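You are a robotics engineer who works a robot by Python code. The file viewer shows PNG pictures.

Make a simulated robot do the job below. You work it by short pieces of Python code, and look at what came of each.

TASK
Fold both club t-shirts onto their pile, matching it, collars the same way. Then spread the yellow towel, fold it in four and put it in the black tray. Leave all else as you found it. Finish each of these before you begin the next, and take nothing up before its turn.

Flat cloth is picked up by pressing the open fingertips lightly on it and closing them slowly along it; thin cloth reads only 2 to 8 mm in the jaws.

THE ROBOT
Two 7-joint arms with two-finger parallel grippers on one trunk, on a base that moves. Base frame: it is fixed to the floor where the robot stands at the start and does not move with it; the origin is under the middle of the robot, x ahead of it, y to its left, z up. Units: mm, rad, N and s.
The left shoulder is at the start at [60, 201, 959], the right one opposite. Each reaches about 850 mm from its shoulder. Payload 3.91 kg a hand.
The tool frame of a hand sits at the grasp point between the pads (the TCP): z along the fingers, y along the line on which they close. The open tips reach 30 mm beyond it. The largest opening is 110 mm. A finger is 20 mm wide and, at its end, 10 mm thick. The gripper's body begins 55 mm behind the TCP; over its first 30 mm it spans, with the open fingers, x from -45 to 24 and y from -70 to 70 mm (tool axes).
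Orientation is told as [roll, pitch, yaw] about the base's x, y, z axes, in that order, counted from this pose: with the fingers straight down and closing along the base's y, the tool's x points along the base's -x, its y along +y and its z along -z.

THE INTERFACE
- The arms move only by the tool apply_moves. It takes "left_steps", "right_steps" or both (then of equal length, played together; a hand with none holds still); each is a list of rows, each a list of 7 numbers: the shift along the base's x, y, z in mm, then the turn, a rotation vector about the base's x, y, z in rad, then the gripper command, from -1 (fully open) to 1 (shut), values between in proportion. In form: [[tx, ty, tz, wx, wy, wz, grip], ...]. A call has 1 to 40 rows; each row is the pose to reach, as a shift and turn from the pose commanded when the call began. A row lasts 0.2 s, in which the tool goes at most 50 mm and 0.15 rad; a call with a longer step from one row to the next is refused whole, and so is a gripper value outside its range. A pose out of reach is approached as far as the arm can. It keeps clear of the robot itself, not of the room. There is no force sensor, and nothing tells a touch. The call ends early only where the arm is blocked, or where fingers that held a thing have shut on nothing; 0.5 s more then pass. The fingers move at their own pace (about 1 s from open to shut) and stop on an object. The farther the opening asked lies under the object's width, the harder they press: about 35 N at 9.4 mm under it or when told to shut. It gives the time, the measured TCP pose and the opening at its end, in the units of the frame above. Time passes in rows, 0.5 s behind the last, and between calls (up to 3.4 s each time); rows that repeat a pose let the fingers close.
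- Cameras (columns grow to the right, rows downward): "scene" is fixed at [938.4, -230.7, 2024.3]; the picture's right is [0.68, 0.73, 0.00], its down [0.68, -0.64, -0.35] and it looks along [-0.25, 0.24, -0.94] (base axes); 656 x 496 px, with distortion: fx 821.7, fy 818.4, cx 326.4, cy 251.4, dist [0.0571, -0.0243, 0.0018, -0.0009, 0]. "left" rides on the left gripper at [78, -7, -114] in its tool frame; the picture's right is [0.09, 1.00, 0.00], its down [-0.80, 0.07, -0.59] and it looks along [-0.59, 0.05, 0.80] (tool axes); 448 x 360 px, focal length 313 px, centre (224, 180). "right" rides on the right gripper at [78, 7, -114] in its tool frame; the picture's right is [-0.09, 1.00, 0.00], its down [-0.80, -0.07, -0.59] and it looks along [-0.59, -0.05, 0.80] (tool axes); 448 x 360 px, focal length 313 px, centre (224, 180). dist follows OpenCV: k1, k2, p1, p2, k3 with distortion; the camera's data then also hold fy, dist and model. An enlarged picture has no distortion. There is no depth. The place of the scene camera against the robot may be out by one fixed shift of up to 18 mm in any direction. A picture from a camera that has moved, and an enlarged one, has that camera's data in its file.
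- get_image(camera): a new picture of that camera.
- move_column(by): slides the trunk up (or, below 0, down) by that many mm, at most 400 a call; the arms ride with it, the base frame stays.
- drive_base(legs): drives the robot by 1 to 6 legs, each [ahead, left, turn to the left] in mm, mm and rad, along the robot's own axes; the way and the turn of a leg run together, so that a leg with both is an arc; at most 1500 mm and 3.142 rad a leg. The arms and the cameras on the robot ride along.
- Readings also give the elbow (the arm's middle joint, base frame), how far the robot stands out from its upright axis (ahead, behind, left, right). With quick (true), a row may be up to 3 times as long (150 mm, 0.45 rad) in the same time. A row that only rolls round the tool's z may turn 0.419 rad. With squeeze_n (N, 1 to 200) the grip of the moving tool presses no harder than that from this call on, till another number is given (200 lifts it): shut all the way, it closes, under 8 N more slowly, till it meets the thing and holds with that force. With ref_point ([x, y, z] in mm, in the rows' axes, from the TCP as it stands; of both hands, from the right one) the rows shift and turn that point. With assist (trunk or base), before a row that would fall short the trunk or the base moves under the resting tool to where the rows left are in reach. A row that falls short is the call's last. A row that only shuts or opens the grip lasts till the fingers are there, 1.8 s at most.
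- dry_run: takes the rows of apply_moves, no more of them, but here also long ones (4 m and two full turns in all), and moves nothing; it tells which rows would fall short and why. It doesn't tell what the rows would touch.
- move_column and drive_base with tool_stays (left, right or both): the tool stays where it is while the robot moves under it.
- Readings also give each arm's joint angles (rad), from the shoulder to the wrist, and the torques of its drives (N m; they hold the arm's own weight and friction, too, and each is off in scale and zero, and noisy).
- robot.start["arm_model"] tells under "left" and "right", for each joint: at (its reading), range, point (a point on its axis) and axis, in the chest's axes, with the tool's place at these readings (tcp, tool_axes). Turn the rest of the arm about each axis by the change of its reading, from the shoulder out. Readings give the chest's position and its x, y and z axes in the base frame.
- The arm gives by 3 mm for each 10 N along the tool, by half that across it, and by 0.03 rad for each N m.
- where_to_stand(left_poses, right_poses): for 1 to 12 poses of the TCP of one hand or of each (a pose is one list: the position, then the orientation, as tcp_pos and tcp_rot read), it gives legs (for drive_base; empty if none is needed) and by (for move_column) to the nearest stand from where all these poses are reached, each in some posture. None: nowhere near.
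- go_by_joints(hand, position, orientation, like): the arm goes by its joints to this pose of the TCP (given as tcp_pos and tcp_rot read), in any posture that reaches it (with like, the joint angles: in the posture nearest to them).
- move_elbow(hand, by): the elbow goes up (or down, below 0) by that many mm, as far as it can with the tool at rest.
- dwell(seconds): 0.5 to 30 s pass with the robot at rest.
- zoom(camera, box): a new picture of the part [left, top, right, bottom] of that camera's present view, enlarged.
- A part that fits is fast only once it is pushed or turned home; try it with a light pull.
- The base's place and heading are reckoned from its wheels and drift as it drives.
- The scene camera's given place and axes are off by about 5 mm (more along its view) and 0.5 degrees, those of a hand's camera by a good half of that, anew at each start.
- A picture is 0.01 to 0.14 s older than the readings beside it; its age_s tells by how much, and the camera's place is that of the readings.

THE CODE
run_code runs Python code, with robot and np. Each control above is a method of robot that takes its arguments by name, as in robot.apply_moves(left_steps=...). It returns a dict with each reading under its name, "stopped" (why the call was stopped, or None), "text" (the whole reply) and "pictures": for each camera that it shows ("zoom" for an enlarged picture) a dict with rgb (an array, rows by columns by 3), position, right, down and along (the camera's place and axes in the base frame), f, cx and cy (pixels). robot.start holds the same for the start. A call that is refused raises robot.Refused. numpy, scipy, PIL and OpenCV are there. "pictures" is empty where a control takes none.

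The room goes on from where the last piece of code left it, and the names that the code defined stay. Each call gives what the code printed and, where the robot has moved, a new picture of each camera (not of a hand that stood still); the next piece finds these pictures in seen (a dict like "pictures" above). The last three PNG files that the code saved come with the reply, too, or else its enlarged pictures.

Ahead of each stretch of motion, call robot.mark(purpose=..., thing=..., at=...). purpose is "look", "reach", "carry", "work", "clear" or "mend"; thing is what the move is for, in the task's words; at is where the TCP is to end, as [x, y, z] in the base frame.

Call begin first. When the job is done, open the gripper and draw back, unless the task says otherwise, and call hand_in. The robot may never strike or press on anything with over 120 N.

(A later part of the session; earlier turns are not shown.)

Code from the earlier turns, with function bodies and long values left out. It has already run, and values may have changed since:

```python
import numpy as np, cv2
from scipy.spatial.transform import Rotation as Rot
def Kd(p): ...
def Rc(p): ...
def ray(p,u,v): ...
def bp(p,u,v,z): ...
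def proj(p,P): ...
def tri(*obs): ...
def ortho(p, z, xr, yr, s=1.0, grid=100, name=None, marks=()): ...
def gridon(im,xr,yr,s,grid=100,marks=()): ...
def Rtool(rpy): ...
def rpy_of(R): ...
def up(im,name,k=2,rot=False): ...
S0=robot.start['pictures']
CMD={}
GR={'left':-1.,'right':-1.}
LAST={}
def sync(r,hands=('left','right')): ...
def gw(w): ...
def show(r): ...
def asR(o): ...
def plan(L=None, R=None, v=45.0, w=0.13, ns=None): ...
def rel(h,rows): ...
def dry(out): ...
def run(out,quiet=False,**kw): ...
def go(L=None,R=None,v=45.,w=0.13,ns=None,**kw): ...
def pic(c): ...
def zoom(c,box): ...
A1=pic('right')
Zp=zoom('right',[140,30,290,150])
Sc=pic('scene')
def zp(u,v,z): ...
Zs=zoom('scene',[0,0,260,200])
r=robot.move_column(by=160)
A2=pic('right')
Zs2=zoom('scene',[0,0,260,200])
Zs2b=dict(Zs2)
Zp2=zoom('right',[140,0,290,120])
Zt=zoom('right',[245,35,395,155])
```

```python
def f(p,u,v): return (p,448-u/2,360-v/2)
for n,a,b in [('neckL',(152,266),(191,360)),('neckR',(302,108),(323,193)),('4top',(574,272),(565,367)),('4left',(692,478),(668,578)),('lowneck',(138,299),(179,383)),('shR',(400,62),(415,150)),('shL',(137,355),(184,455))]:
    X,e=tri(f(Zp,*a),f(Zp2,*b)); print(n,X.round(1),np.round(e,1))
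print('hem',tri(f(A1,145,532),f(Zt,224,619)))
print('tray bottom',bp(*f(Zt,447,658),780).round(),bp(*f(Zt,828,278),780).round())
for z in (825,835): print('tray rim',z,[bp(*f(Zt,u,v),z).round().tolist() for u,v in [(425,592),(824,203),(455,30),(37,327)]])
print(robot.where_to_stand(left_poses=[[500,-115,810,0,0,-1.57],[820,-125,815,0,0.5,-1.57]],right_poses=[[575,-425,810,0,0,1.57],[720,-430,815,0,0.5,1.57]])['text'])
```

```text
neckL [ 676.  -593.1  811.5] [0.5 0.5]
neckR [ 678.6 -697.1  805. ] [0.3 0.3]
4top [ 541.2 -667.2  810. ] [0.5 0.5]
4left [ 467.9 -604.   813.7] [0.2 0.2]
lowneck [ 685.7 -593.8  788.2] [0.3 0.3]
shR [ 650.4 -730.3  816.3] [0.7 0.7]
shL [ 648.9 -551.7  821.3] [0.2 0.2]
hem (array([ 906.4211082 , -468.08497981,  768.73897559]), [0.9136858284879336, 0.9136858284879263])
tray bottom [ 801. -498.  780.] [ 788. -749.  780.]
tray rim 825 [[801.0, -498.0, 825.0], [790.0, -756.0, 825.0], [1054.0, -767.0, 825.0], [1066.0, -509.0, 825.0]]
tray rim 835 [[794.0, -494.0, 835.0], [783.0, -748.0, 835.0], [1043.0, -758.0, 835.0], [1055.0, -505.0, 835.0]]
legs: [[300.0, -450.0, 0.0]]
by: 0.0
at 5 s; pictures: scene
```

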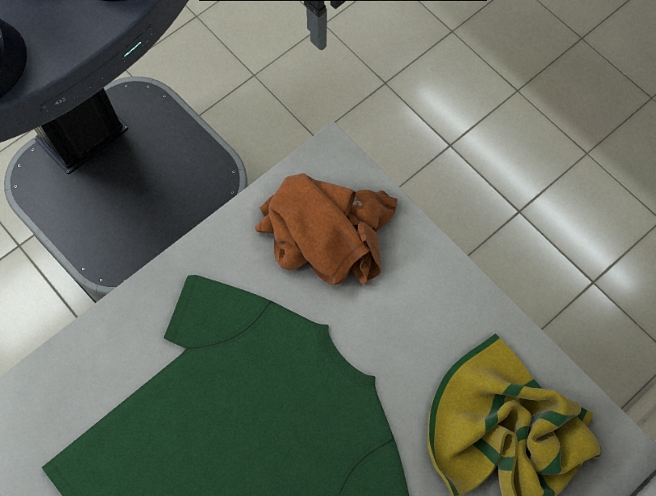

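```python
robot.mark(purpose='reach',thing='green club t-shirt',at=[527,-120,810])
r=robot.drive_base(legs=[[230,-275,-0.04]]); show(r); sync(r)
B_r=pic('right');B_l=pic('left');Sc3=pic('scene')
up(B_r['rgb'],'r.png',2,True);up(B_l['rgb'],'l.png',2,True)
```

```text
t 7.8 stopped: None
left [725.9, -76.0, 1185.0] [0.0, 0.002, -0.044] w 110.0 q [-0.155, 0.391, 0.01, 1.335, -0.351, 1.482, 0.208] elb [423.0, 2.0, 1419.0]
right [608.6, -626.5, 1400.1] [-0.002, -0.349, -0.991] w 110.0 q [-0.286, 0.091, 0.031, 1.037, -0.717, 1.908, 0.946] elb [299.0, -592.0, 1438.0]
base [220.7, -281.9, -0.043] chest [225.1, -279.7, 1118.3]
at 8 s; pictures: scene, right, left, r.png, l.png
```

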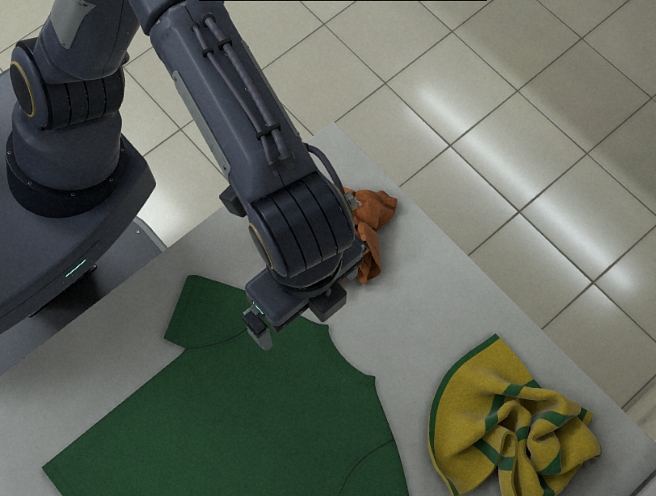

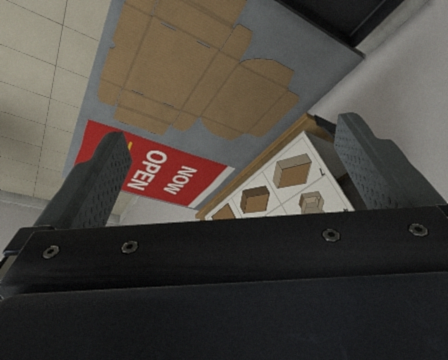

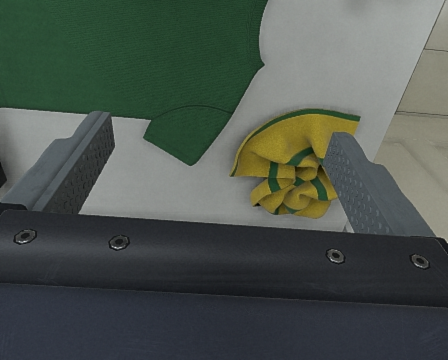

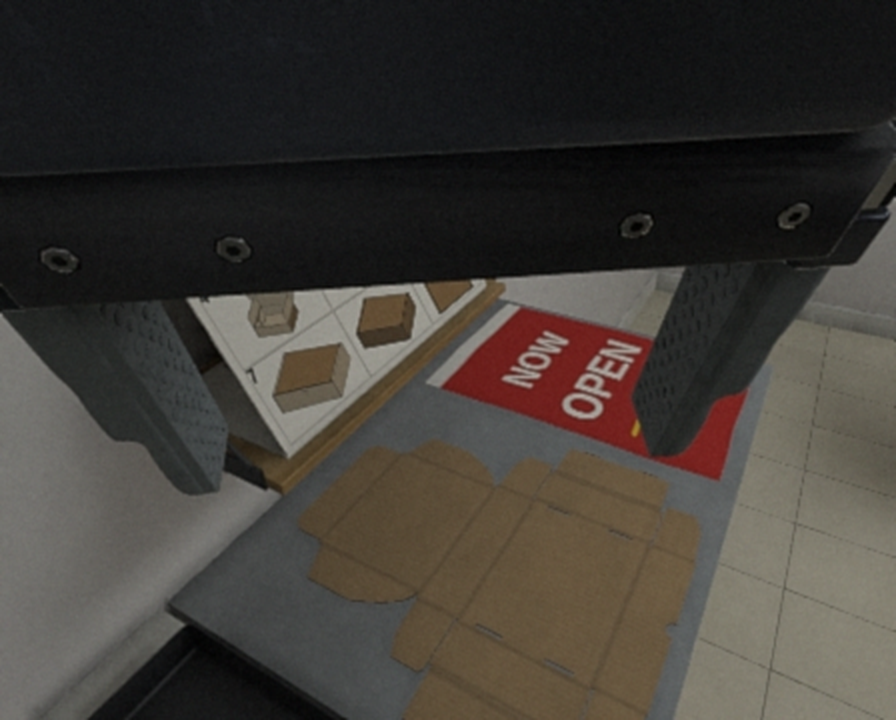

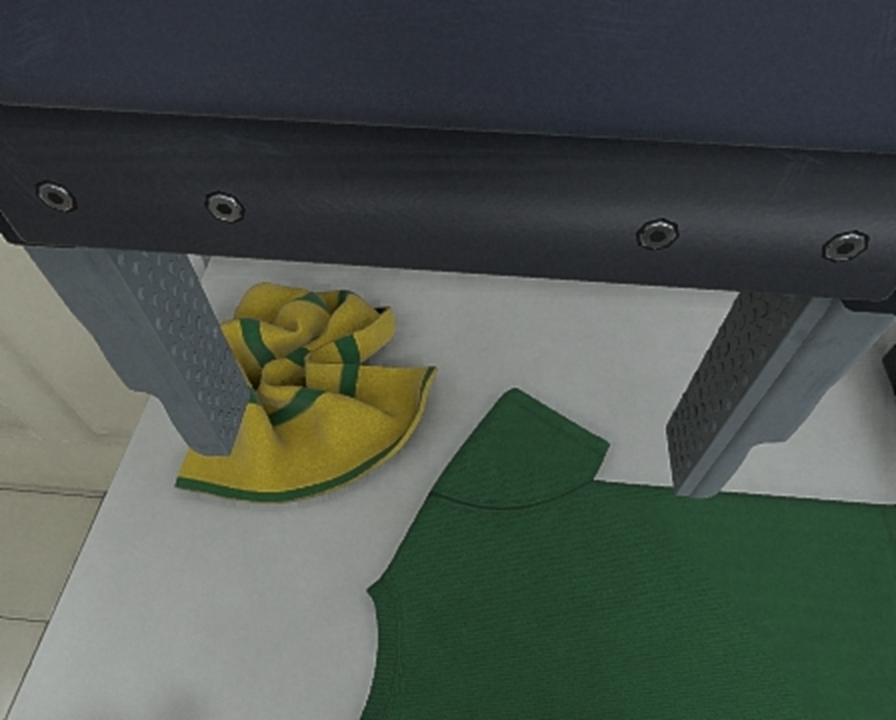

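```python
robot.mark(purpose='reach',thing='green club t-shirt',at=[527,-120,810])
pl=plan(L=[((540,-115,930),(0,0,-1.613),gw(40))],R=[((595,-428,930),(0,0,1.529),gw(40))])
d=dry(pl)
if 'every row' in d['text']:
    r=run(pl)
    C_l=pic('left');C_r=pic('right')
    up(C_l['rgb'],'l.png',2,True);up(C_r['rgb'],'r.png',2,True)
```

```text
DRY 20 rows: every row is in reach
t 12.8 stopped: None
left [539.2, -115.1, 930.6] [-0.003, 0.002, -1.609] w 39.8 q [-0.04, 0.456, 0.084, 2.358, -0.836, 0.531, -0.675] elb [445.0, 11.0, 1406.0]
right [594.2, -427.8, 930.8] [0.002, -0.004, 1.527] w 40.0 q [-0.166, 0.611, 0.065, 2.101, -0.677, 0.621, -0.756] elb [462.0, -556.0, 1390.0]
base [220.7, -281.9, -0.043] chest [224.9, -279.2, 1118.4]
at 13 s; pictures: scene, right, left, l.png, r.png
```

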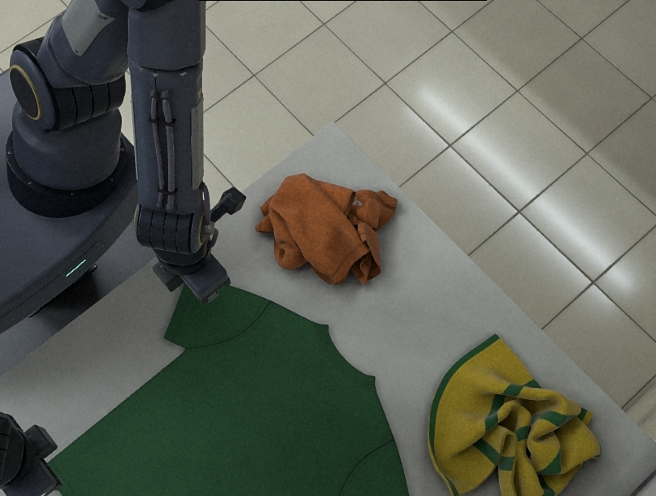

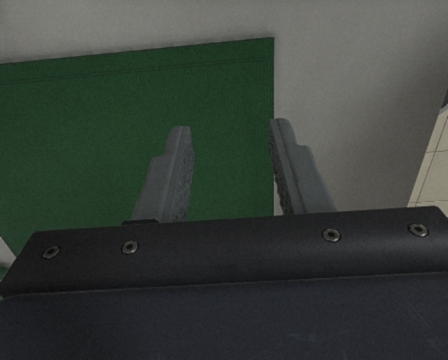

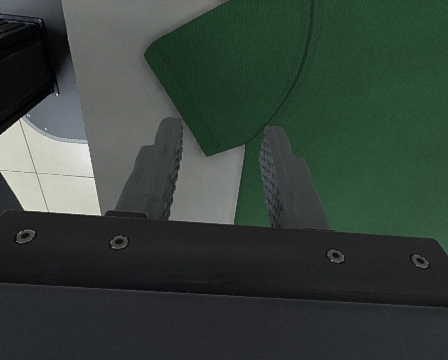

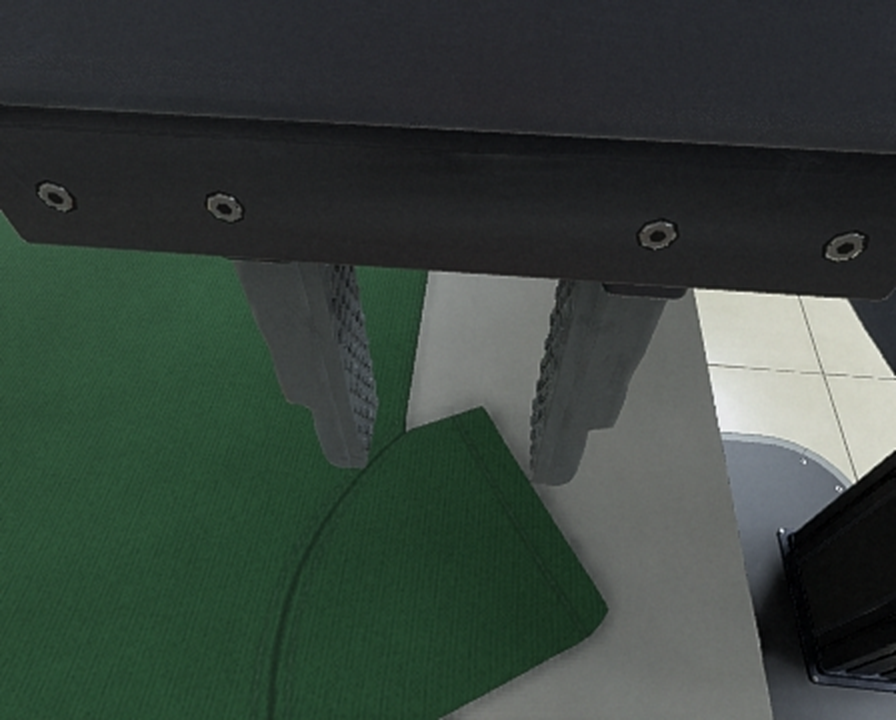

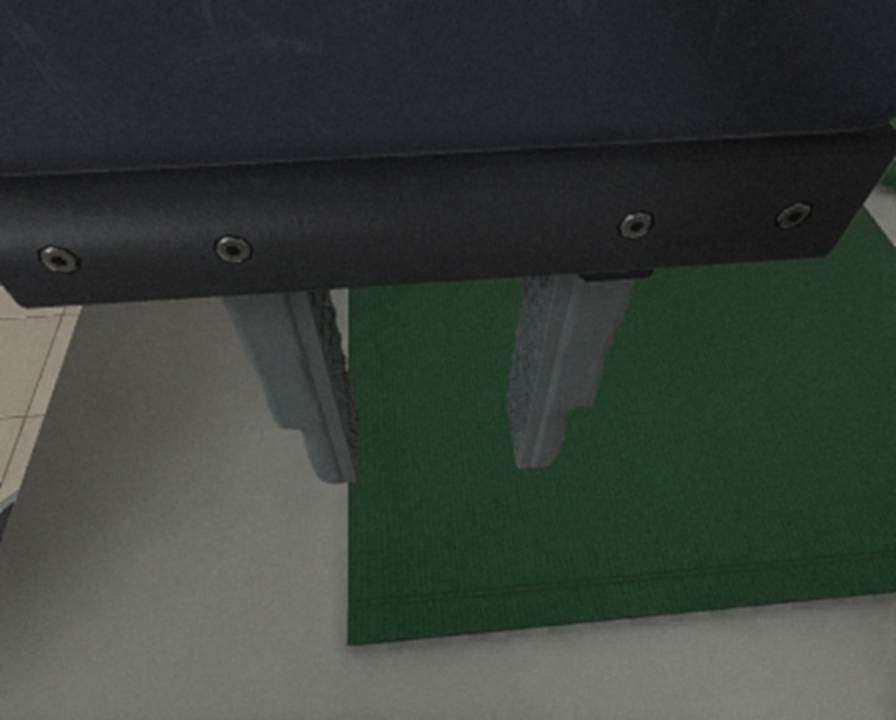

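```python
for z in (770,776,782):
    a=bp(*f(C_l,608,607),z);b=bp(*f(C_l,483,406),z);c=bp(*f(C_l,406,431),z)
    print(z,a.round(1),b.round(1),c.round(1),np.linalg.norm(a-b).round(1),'hem',bp(*f(C_r,348,645),z).round(1),bp(*f(C_r,350,300),z).round(1),bp(*f(C_r,890,592),z).round(1))
    a=bp(Sc,188.5,275,z);b=bp(Sc,164,338,z);c=bp(Sc,186,348.5,z); print('   scene',a.round(1),b.round(1),c.round(1),np.linalg.norm(a-b).round(1),bp(Sc,42,467.5,z).round(1))
print(tri(f(C_l,483,406),(S0['right'],165,206)), tri(f(C_l,483,406),(Sc,164,338)), tri(f(C_r,348,645),f(A1,372,686)))
print('far sleeve',[bp(*f(B_l,u,v),780).round().tolist() for u,v in [(514,387),(609,443),(594,481),(431,494),(367,590),(890,504)]])
print(tri(f(B_l,367,590),(Sc,375,376.5)),tri(f(B_l,176,486),(Sc,496,334)))
print(LAST['left_joint torques'],LAST['right_joint torques'])
```

```text
770 [ 471.1 -113.3  770. ] [ 525.3 -210.4  770. ] [ 563.6 -193.6  770. ] 111.2 hem [ 551.6 -441.4  770. ] [ 559.9 -251.2  770. ] [ 782.8 -451.   770. ]
   scene [ 476.5 -102.3  770. ] [ 530.8 -196.7  770. ] [ 567.3 -182.5  770. ] 108.9 [ 561.2 -449.2  770. ]
776 [ 472.5 -111.6  776. ] [ 525.6 -206.6  776. ] [ 563.  -190.2  776. ] 108.8 hem [ 552.4 -442.8  776. ] [ 560.5 -256.8  776. ] [ 778.5 -452.2  776. ]
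   scene [ 478.7 -102.9  776. ] [ 532.8 -196.9  776. ] [ 569.  -182.7  776. ] 108.4 [ 563.  -448.2  776. ]
782 [ 473.9 -110.   782. ] [ 525.8 -202.8  782. ] [ 562.4 -186.8  782. ] 106.3 hem [ 553.1 -444.2  782. ] [ 561.  -262.3  782. ] [ 774.2 -453.4  782. ]
   scene [ 480.9 -103.5  782. ] [ 534.7 -197.   782. ] [ 570.8 -182.9  782. ] 107.9 [ 564.8 -447.2  782. ]
(array([ 525.85741042, -193.32556354,  794.28497089]), [1.5083388229458687, 1.50833882294579]) (array([ 530.35483861, -198.97252498,  783.60080313]), [5.054858674449723, 5.054858674449838]) (array([ 556.93396837, -445.60563585,  795.87454066]), [2.8703483312614004, 2.8703483312614964])
far sleeve [[998.0, -131.0, 780.0], [939.0, -218.0, 780.0], [899.0, -201.0, 780.0], [881.0, -55.0, 780.0], [795.0, -8.0, 780.0], [889.0, -459.0, 780.0]]
(array([799.22936058,  -2.33832506, 767.8346949 ]), [3.94985253933499, 3.9498525393350636]) (array([881.90776546, 182.5619887 , 770.74783745]), [3.94721897875119, 3.9472189787511582])
[-3.47, -8.15, 1.91, -2.55, 0.02, 0.04, 0.03] [-4.04, -9.98, 1.53, -2.85, 0.26, 0.16, -0.12]
at 13 s; pictures: none, as the robot has not moved
```

```python
robot.mark(purpose='reach',thing='green club t-shirt',at=[516,-130,808])
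r=go(L=[((516,-130,835),None,None)],R=[((582,-425,835),None,None)],v=35)
D_l=pic('left');D_r=pic('right')
up(D_l['rgb'],'l.png',2,True);up(D_r['rgb'],'r.png',2,True)
print(LAST['left_joint torques'],LAST['right_joint torques'])
```

```text
t 14.9 stopped: None
left [514.9, -129.6, 835.4] [-0.002, 0.002, -1.611] w 39.8 q [-0.66, 1.016, -0.651, 2.391, -1.283, -0.209, -0.049] elb [514.0, -195.0, 1346.0]
right [580.6, -425.5, 835.8] [0.002, -0.005, 1.525] w 40.0 q [-0.262, 0.897, -0.15, 2.117, -0.874, 0.293, -0.546] elb [529.0, -502.0, 1340.0]
base [220.7, -281.9, -0.043] chest [225.1, -279.6, 1118.2]
[-3.92, -10.36, -0.45, 0.57, -0.09, 0.05, 0.03] [-4.67, -11.18, 0.63, -0.86, 0.17, 0.09, -0.09]
at 15 s; pictures: scene, right, left, l.png, r.png
```

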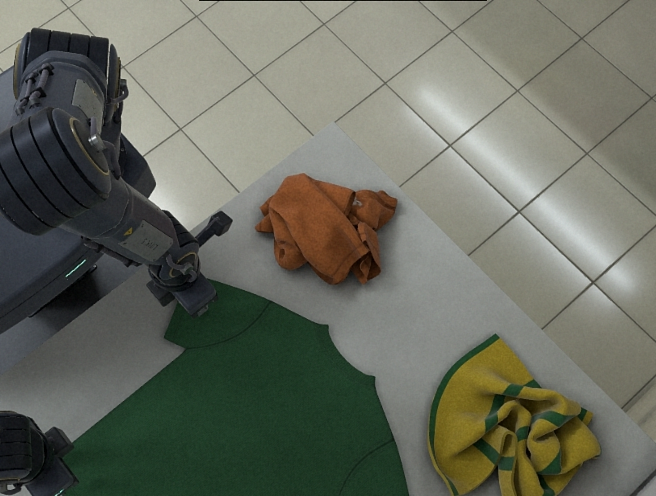

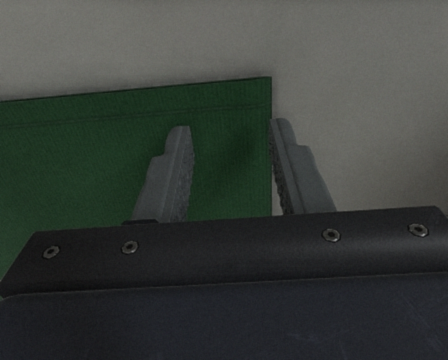

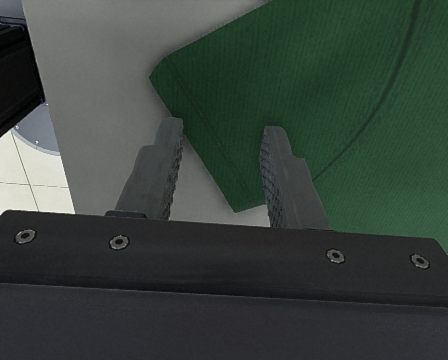

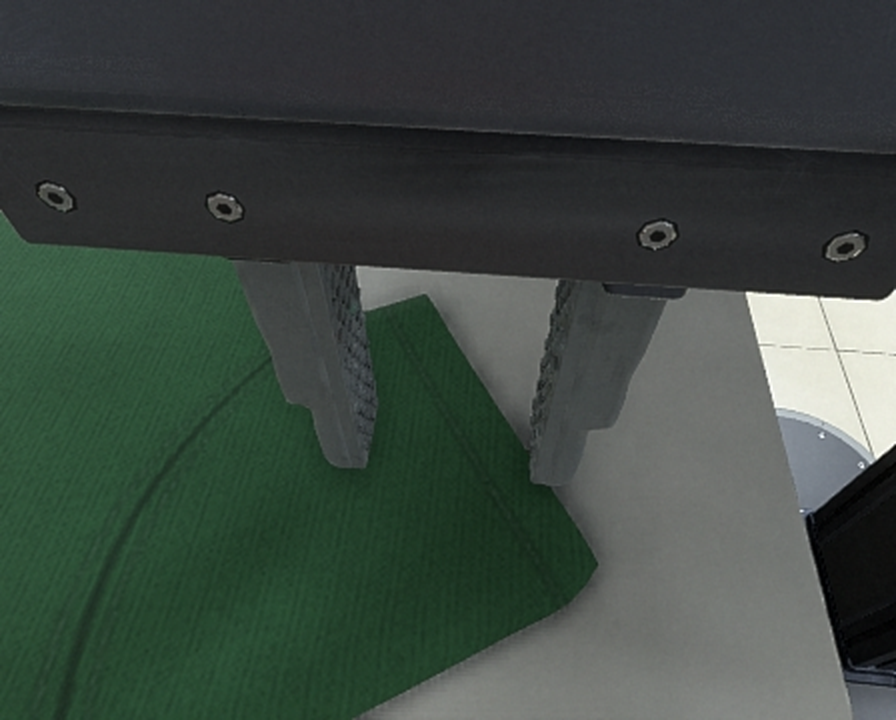

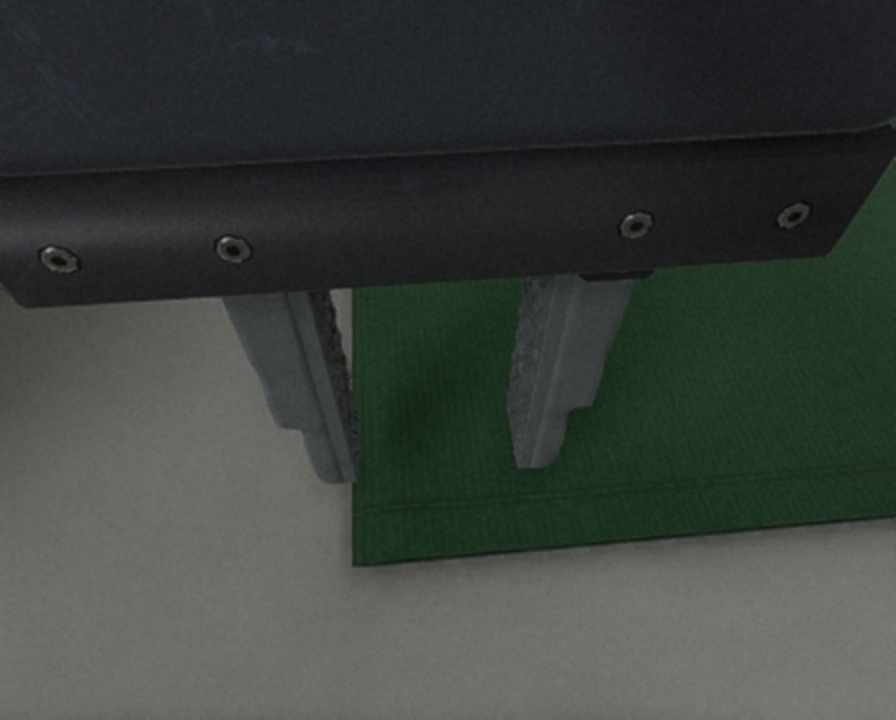

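```python
print(tri(f(C_l,608,607),f(D_l,598,565)))
print(tri(f(C_l,483,406),f(D_l,427,294)))
print(tri(f(C_r,348,645),f(D_r,353,566)))
# check hand camera calibration against the fingertips
for h,p in(('left',D_l),('right',D_r)):
    P=np.array(LAST[h+'_tcp_pos']);R=Rtool(LAST[h+'_tcp_rot'])
    print(h,[(2*(np.array([448,360])-proj(p,P+R@np.array([10,s*20,30]))[0])).round().tolist() for s in(-1,1)])
```

```text
(array([ 468.55603293, -116.32355942,  759.08984381]), [0.019997941897513485, 0.01999794189746562])
(array([ 525.72600555, -202.04278201,  783.31843431]), [0.12441449536629934, 0.12441449536620951])
(array([ 552.66930213, -443.29361916,  777.90533969]), [0.06672121991943357, 0.06672121991932534])
left [[525.0, 488.0], [365.0, 475.0]]
right [[526.0, 477.0], [367.0, 489.0]]
at 15 s; pictures: none, as the robot has not moved
```

```python
def tq(): print('tq',LAST['left_joint torques'],LAST['right_joint torques'])
r=go(L=[((517,-130,809),None,None)],R=[((584,-425,809),None,None)],v=10); tq()
up(pic('left')['rgb'],'l.png',2,True);up(pic('right')['rgb'],'r.png',2,True)
```

```text
t 16.0 stopped: None
left [515.4, -129.7, 812.0] [-0.002, 0.0, -1.611] w 39.8 q [-0.686, 1.161, -0.695, 2.358, -1.133, -0.33, -0.148] elb [525.0, -229.0, 1313.0]
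right [582.5, -425.5, 812.4] [-0.002, -0.005, 1.527] w 39.8 q [-0.286, 0.983, -0.204, 2.086, -0.902, 0.218, -0.511] elb [544.0, -485.0, 1322.0]
base [220.7, -281.9, -0.043] chest [224.2, -279.7, 1118.7]
tq [-2.84, -7.4, -0.31, 0.89, -0.12, 0.23, 0.05] [-4.28, -10.0, -0.19, -1.01, 0.14, -0.05, -0.09]
at 16 s; pictures: scene, right, left, l.png, r.png
```

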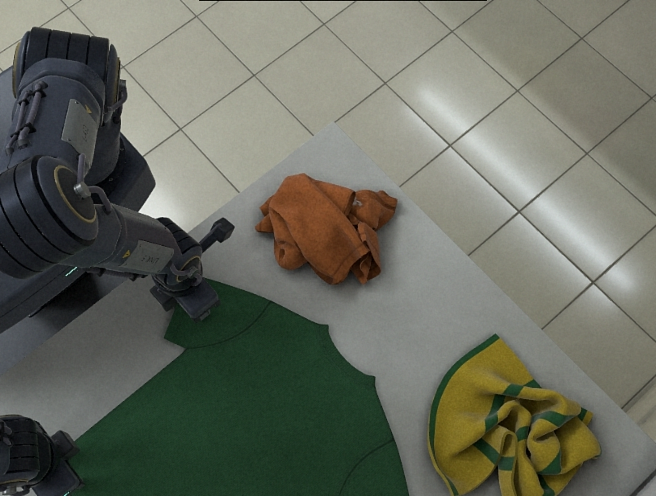

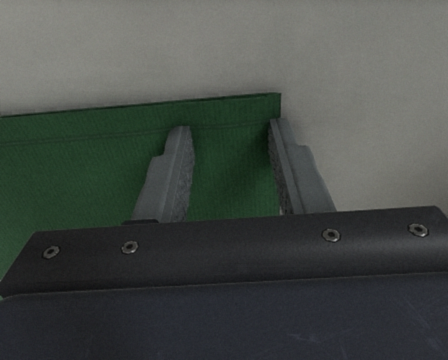

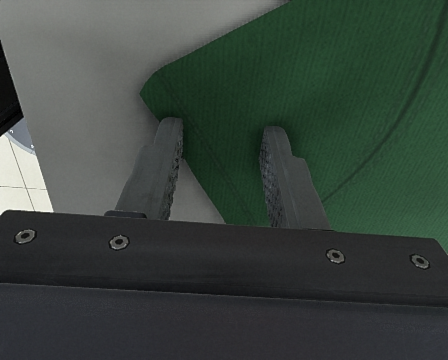

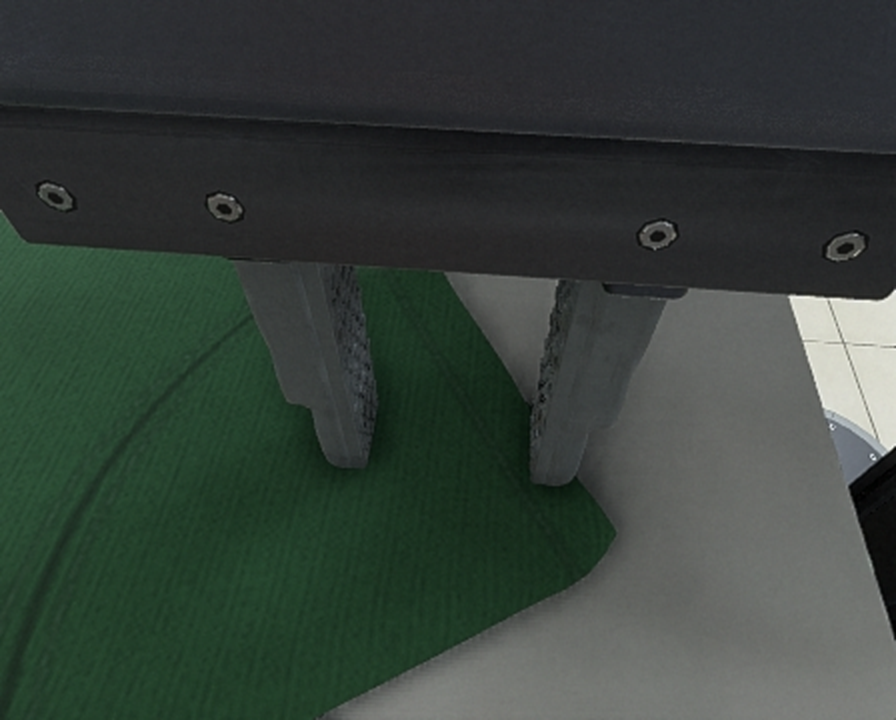

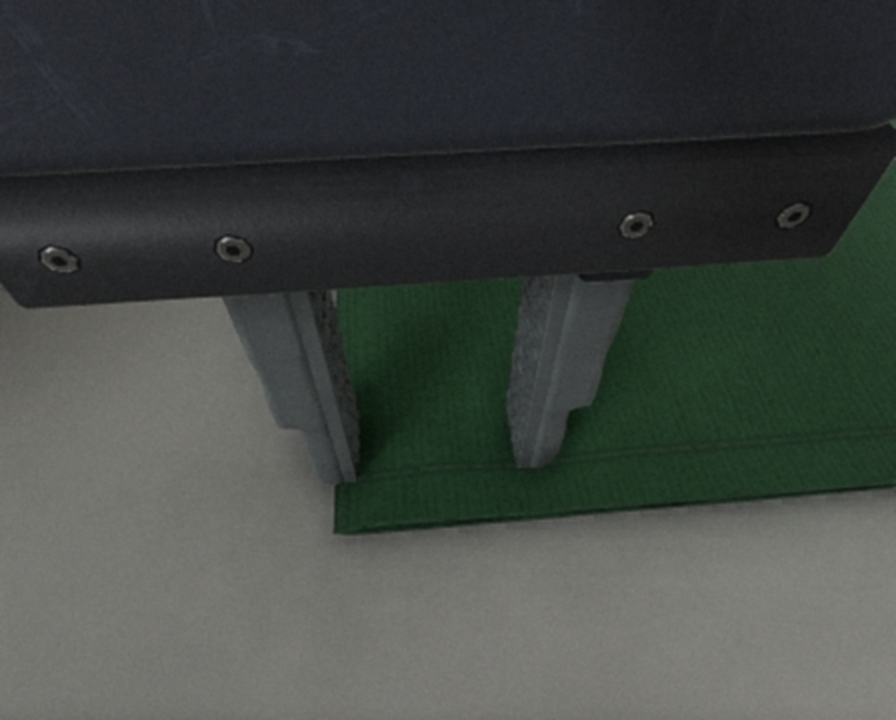

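```python
robot.mark(purpose='work',thing='green club t-shirt',at=[535,-131,810])
r=go(L=[((535,-131,810),None,1),(None,None,1)],R=[((602,-426,810),None,1),(None,None,1)],ns=[7,2]); tq()
up(pic('left')['rgb'],'l.png',2,True);up(pic('right')['rgb'],'r.png',2,True)
```

```text
t 18.2 stopped: None
left [532.6, -130.9, 812.3] [-0.005, -0.002, -1.611] w 3.9 q [-0.599, 1.093, -0.621, 2.304, -1.271, -0.218, -0.059] elb [535.0, -197.0, 1323.0]
right [599.9, -426.2, 812.7] [0.0, -0.003, 1.529] w 3.9 q [-0.227, 0.979, -0.147, 2.028, -0.881, 0.29, -0.565] elb [547.0, -501.0, 1317.0]
base [220.7, -281.9, -0.043] chest [224.4, -279.6, 1118.2]
tq [-4.24, -10.53, -0.82, -0.79, 0.0, 0.01, 0.01] [-4.09, -11.21, 0.31, -1.59, 0.17, 0.08, -0.13]
at 18 s; pictures: scene, right, left, l.png, r.png
```

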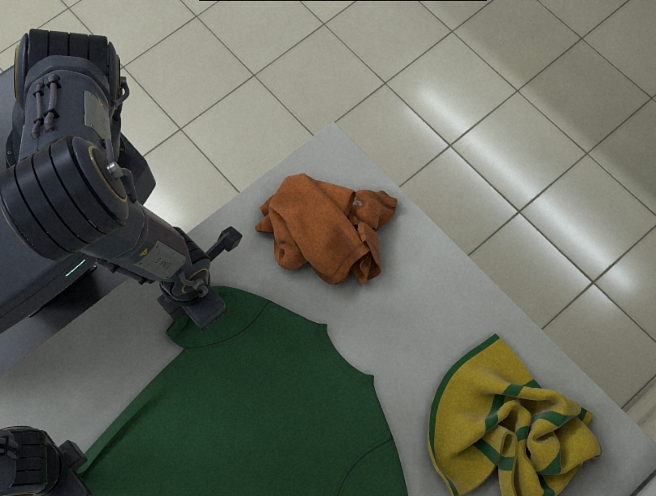

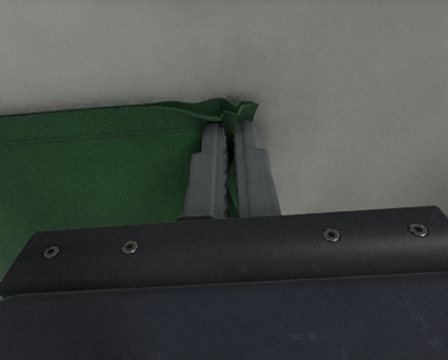

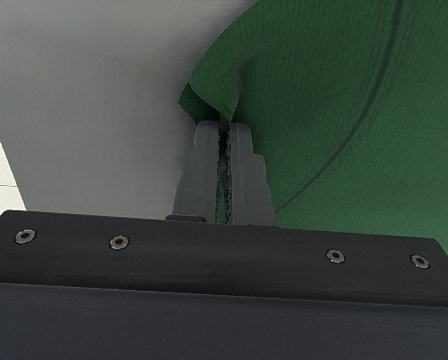

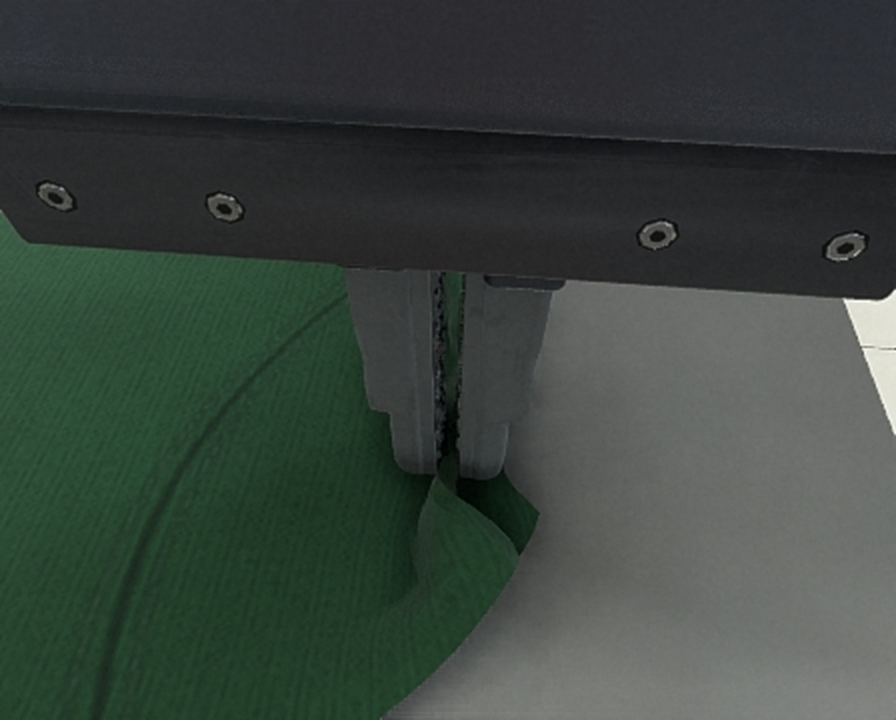

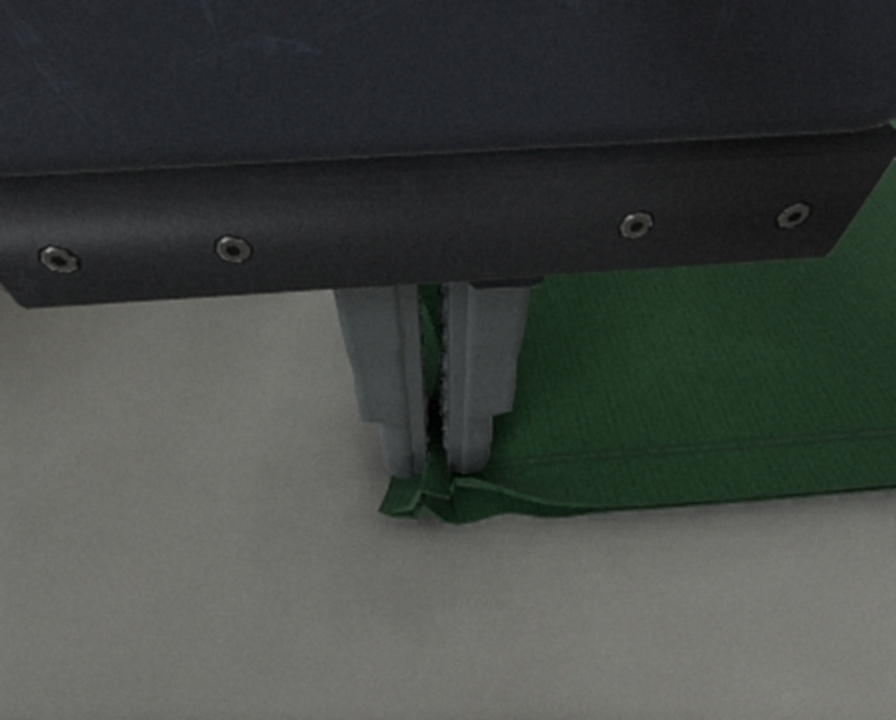

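```python
ZT=780.
def tipP(h): 
    p,R=CMD[h]; return p+30*R[:,2]
def fromtip(t,R): return np.array(t,float)-30*R[:,2]
def arc(h,end,height,lean,axis,n,t0=0.25):
    a=tipP(h); a[2]=max(a[2],ZT+2); e=np.array(end,float); R_=CMD[h][1]; rows=[]
    for j in range(1,n+1):
        t=j/n; ph=np.pi*t; s=(1-np.cos(ph))/2
        tip=a+(e-a)*s; tip[2]=a[2]+(e[2]-a[2])*t+height*np.sin(ph)
        k=np.clip((t-t0)/(0.9-t0),0,1)
        R=Rot.from_rotvec(np.array(axis,float)*lean*k).as_matrix()@R_
        rows.append((fromtip(tip,R),R,GR[h]))
    return rows
uax=np.array([0.0435,0.999,0]); wax=np.array([0.999,-0.0435,0])
pl={'left':arc('left',(752,-141,795),92,0.55,uax,14),'right':arc('right',(661,-428,792),26,0.55,uax,14)}
d=dry(pl)
if 'every row' in d['text']:
    robot.mark(purpose='work',thing='green club t-shirt',at=pl['left'][-1][0].round().tolist())
    r=run(pl)
    up(pic('left')['rgb'],'l.png',2,True);up(pic('right')['rgb'],'r.png',2,True)
```

```text
DRY 14 rows: every row is in reach
t 21.5 stopped: None
left [765.6, -141.2, 821.1] [-0.55, 0.0, -1.613] w 3.9 q [-0.339, 1.581, -1.021, 0.838, -2.45, -1.58, 1.353] elb [606.0, -202.0, 1154.0]
right [676.2, -429.2, 818.5] [0.553, -0.004, 1.527] w 3.6 q [0.066, 1.25, 0.197, 1.267, -0.473, 1.283, -1.131] elb [591.0, -554.0, 1212.0]
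base [220.7, -281.9, -0.043] chest [226.3, -279.7, 1118.6]
at 22 s; pictures: scene, right, left, l.png, r.png
```

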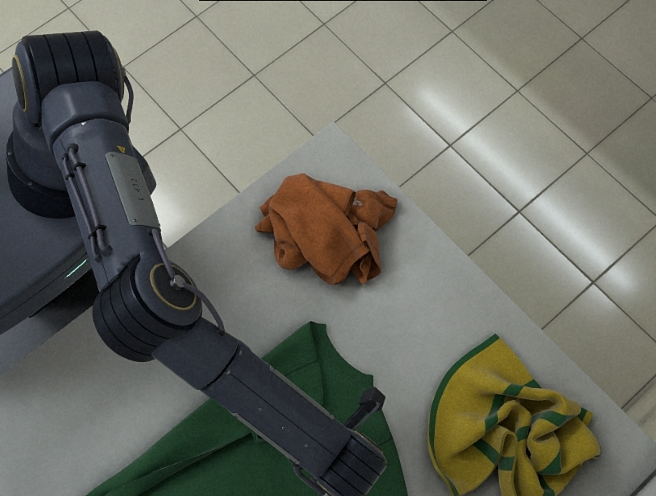

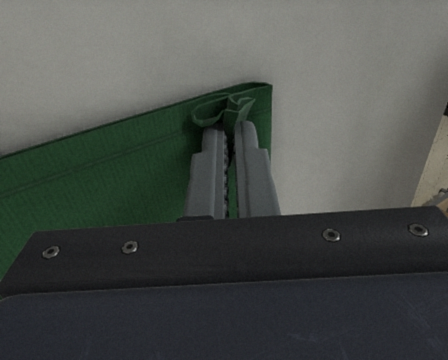

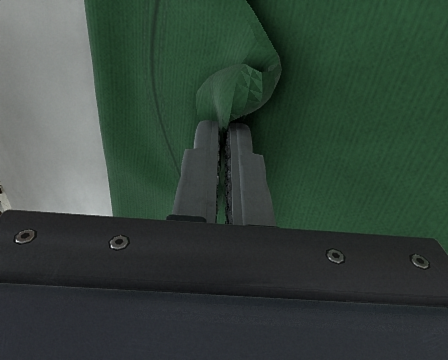

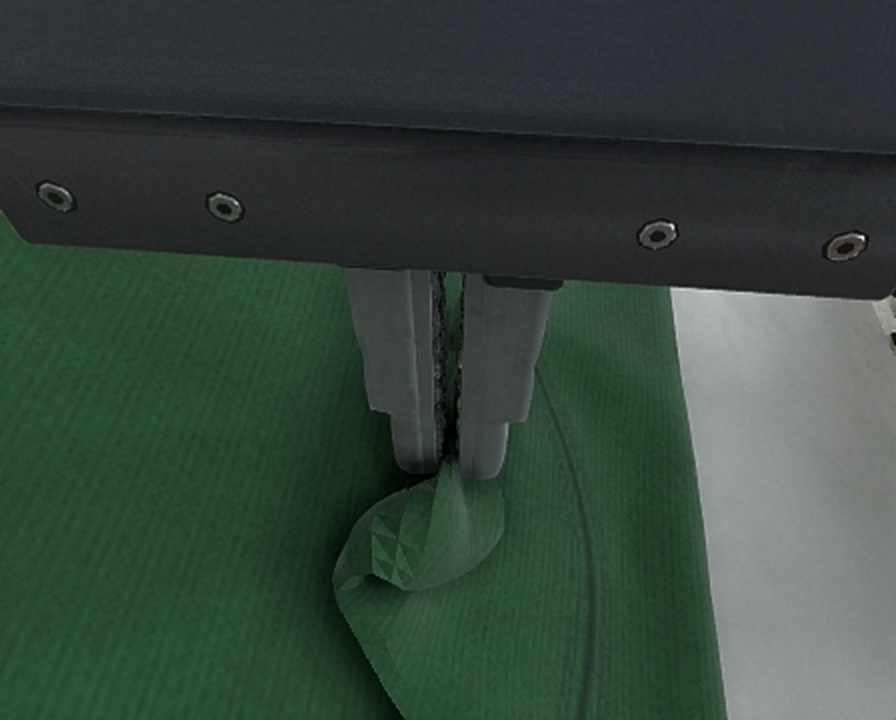

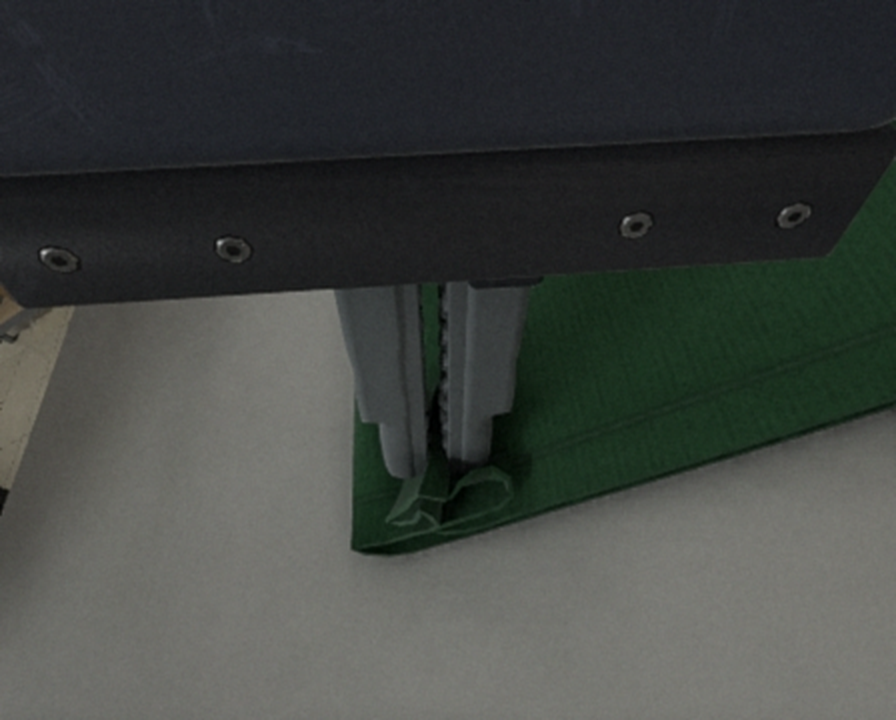

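```python
E_l=pic('left');E_r=pic('right');Sc4=pic('scene')
print([bp(*f(E_l,u,v),785).round().tolist() for u,v in [(671,290),(726,718)]])
print([bp(*f(E_r,u,v),785).round().tolist() for u,v in [(351,549),(355,400),(890,407)]])
ortho(Sc4,783,(450,1050),(-550,100),1.5,grid=50,name='o.png');
up(zoom('scene',[60,300,420,496])['rgb'],'z2.png',1.6)
```

```text
[[631.0, -263.0, 785.0], [646.0, -90.0, 785.0]]
[[622.0, -442.0, 785.0], [626.0, -393.0, 785.0], [753.0, -454.0, 785.0]]
at 26 s; pictures: o.png, z2.png
```

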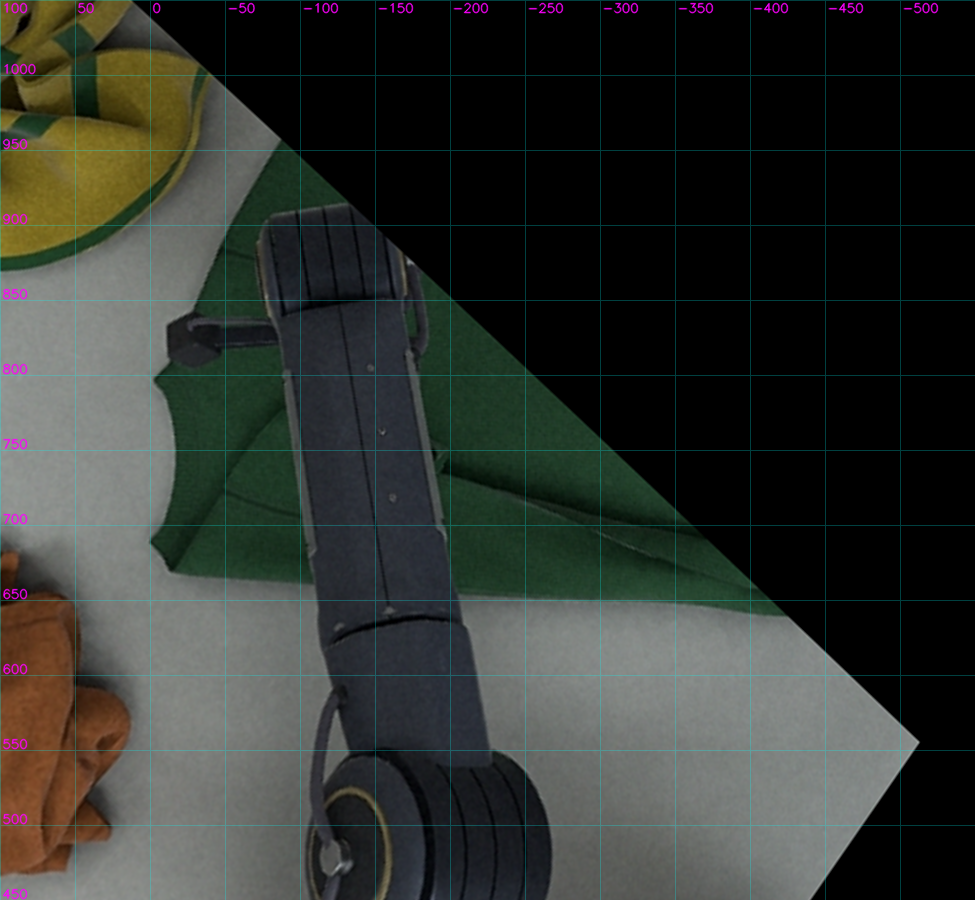

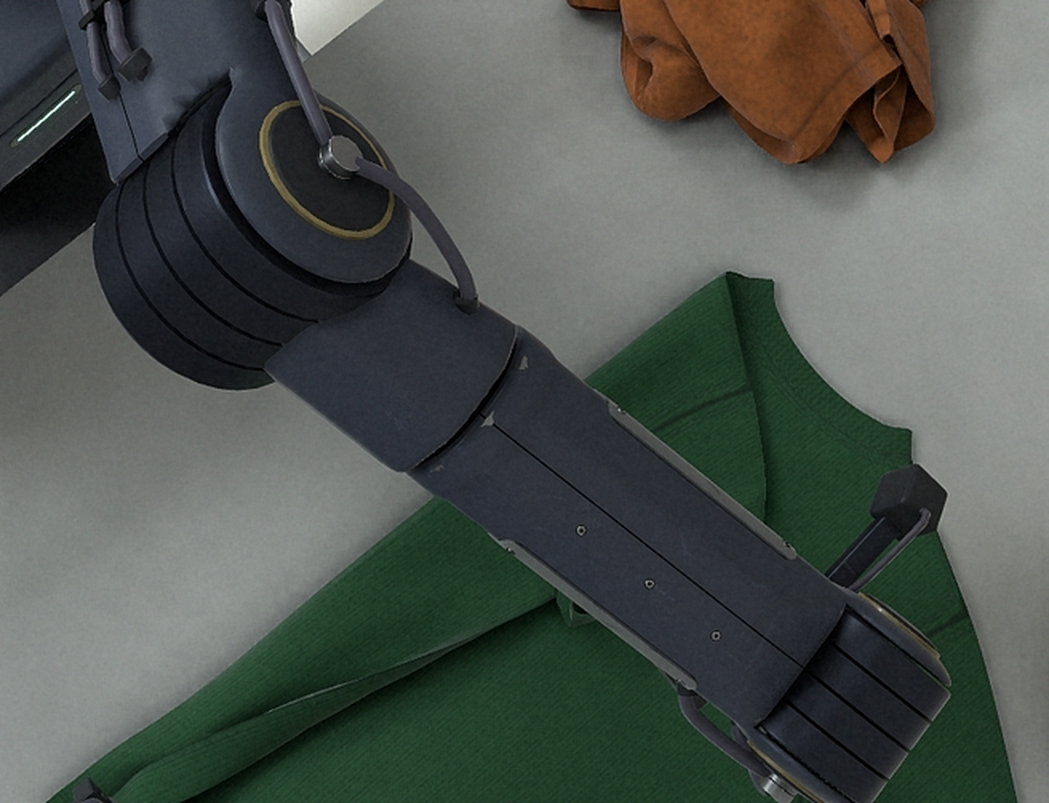

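```python
robot.mark(purpose='clear',thing='green club t-shirt',at=[770,-141,823])
RL=Rtool((0,0,-1.613));RR=Rtool((0,0,1.529))
def lean(R,ax,a): return Rot.from_rotvec(np.array(ax,float)*a).as_matrix()@R
a=lean(RL,uax,0.3);b=lean(RR,uax,0.3)
r=go(L=[(fromtip((764,-141,797),a),a,gw(34))],R=[(fromtip((673,-428,795),b),b,gw(34))],ns=[4])
up(pic('left')['rgb'],'l.png',2,True);up(pic('right')['rgb'],'r.png',2,True)
```

```text
t 27.2 stopped: None
left [771.1, -141.4, 826.2] [-0.305, 0.0, -1.611] w 34.3 q [-0.471, 1.484, -1.033, 1.127, -2.379, -1.258, 1.248] elb [586.0, -227.0, 1199.0]
right [681.2, -429.1, 823.7] [0.307, -0.002, 1.529] w 34.3 q [0.038, 1.119, 0.168, 1.485, -0.567, 0.977, -1.033] elb [575.0, -558.0, 1253.0]
base [220.8, -281.9, -0.043] chest [226.2, -279.8, 1118.5]
at 27 s; pictures: scene, right, left, l.png, r.png
```

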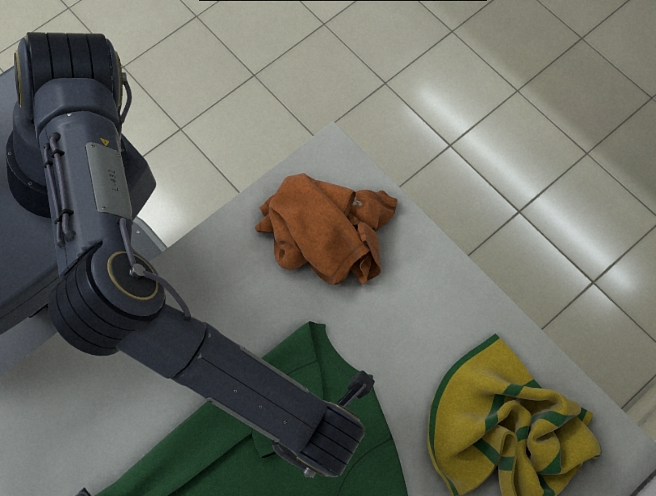

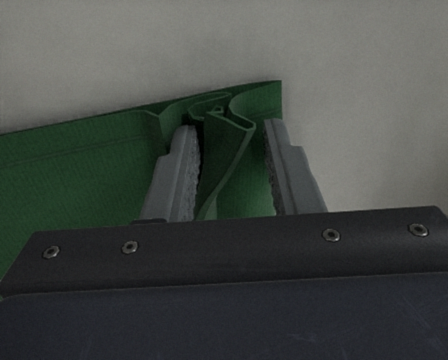

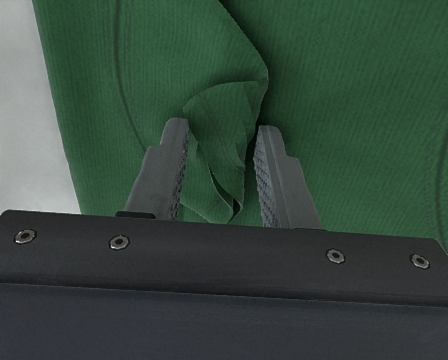

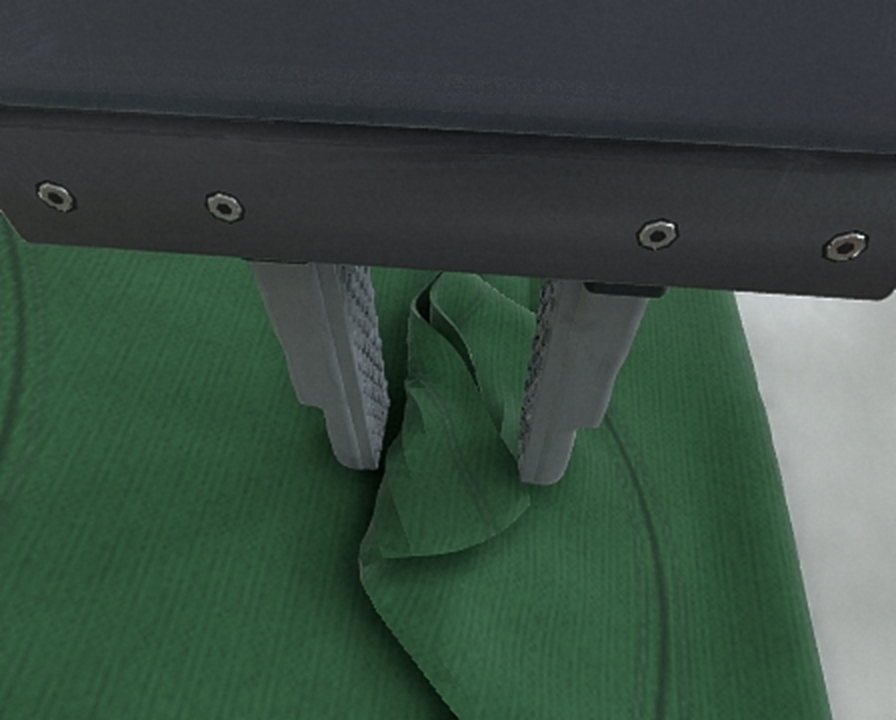

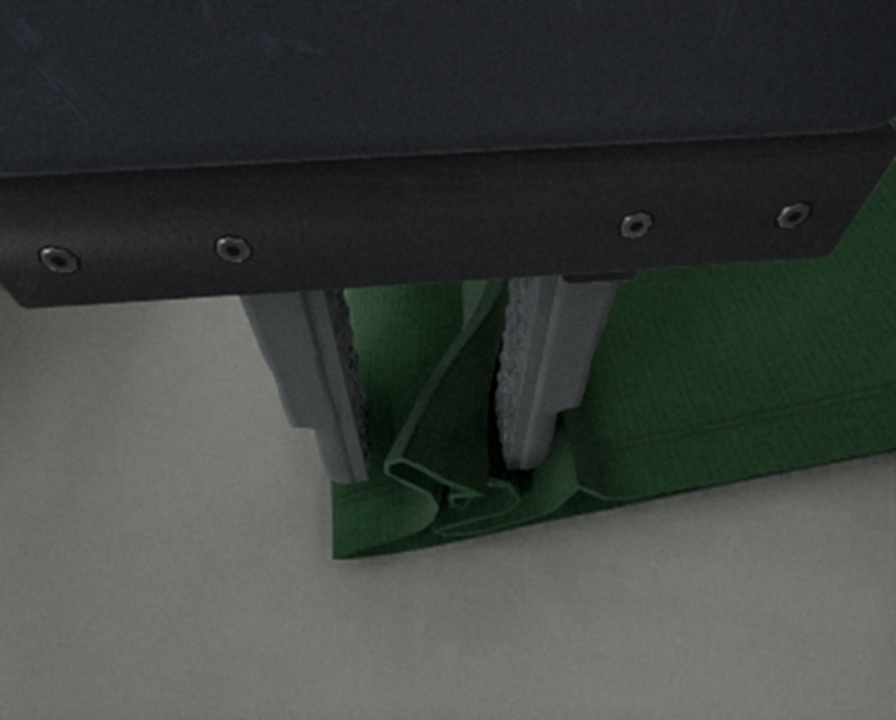

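```python
robot.mark(purpose='clear',thing='green club t-shirt',at=[850,-143,900])
r=go(L=[(fromtip((785,-137,791),RL),RL,None),(fromtip((838,-139,791),RL),RL,None),((850,-140,900),RL,None)],
     R=[(fromtip((692,-429,792),RR),RR,None),(fromtip((738,-431,792),RR),RR,None),((760,-432,900),RR,None)],ns=[3,4,3])
up(pic('left')['rgb'],'l.png',2,True);up(pic('right')['rgb'],'r.png',2,True)
up(zoom('scene',[60,300,420,496])['rgb'],'z2.png',1.6)
```

```text
t 30.1 stopped: None
left [848.4, -139.9, 900.4] [0.0, -0.002, -1.613] w 34.3 q [-0.506, 1.358, -1.093, 1.087, -2.344, -1.126, 1.239] elb [575.0, -220.0, 1241.0]
right [759.1, -432.7, 900.0] [0.003, -0.005, 1.531] w 34.3 q [-0.026, 0.958, 0.162, 1.457, -0.632, 0.885, -1.005] elb [547.0, -555.0, 1304.0]
base [220.7, -281.9, -0.043] chest [226.1, -279.8, 1118.4]
at 30 s; pictures: scene, right, left, l.png, r.png, z2.png
```

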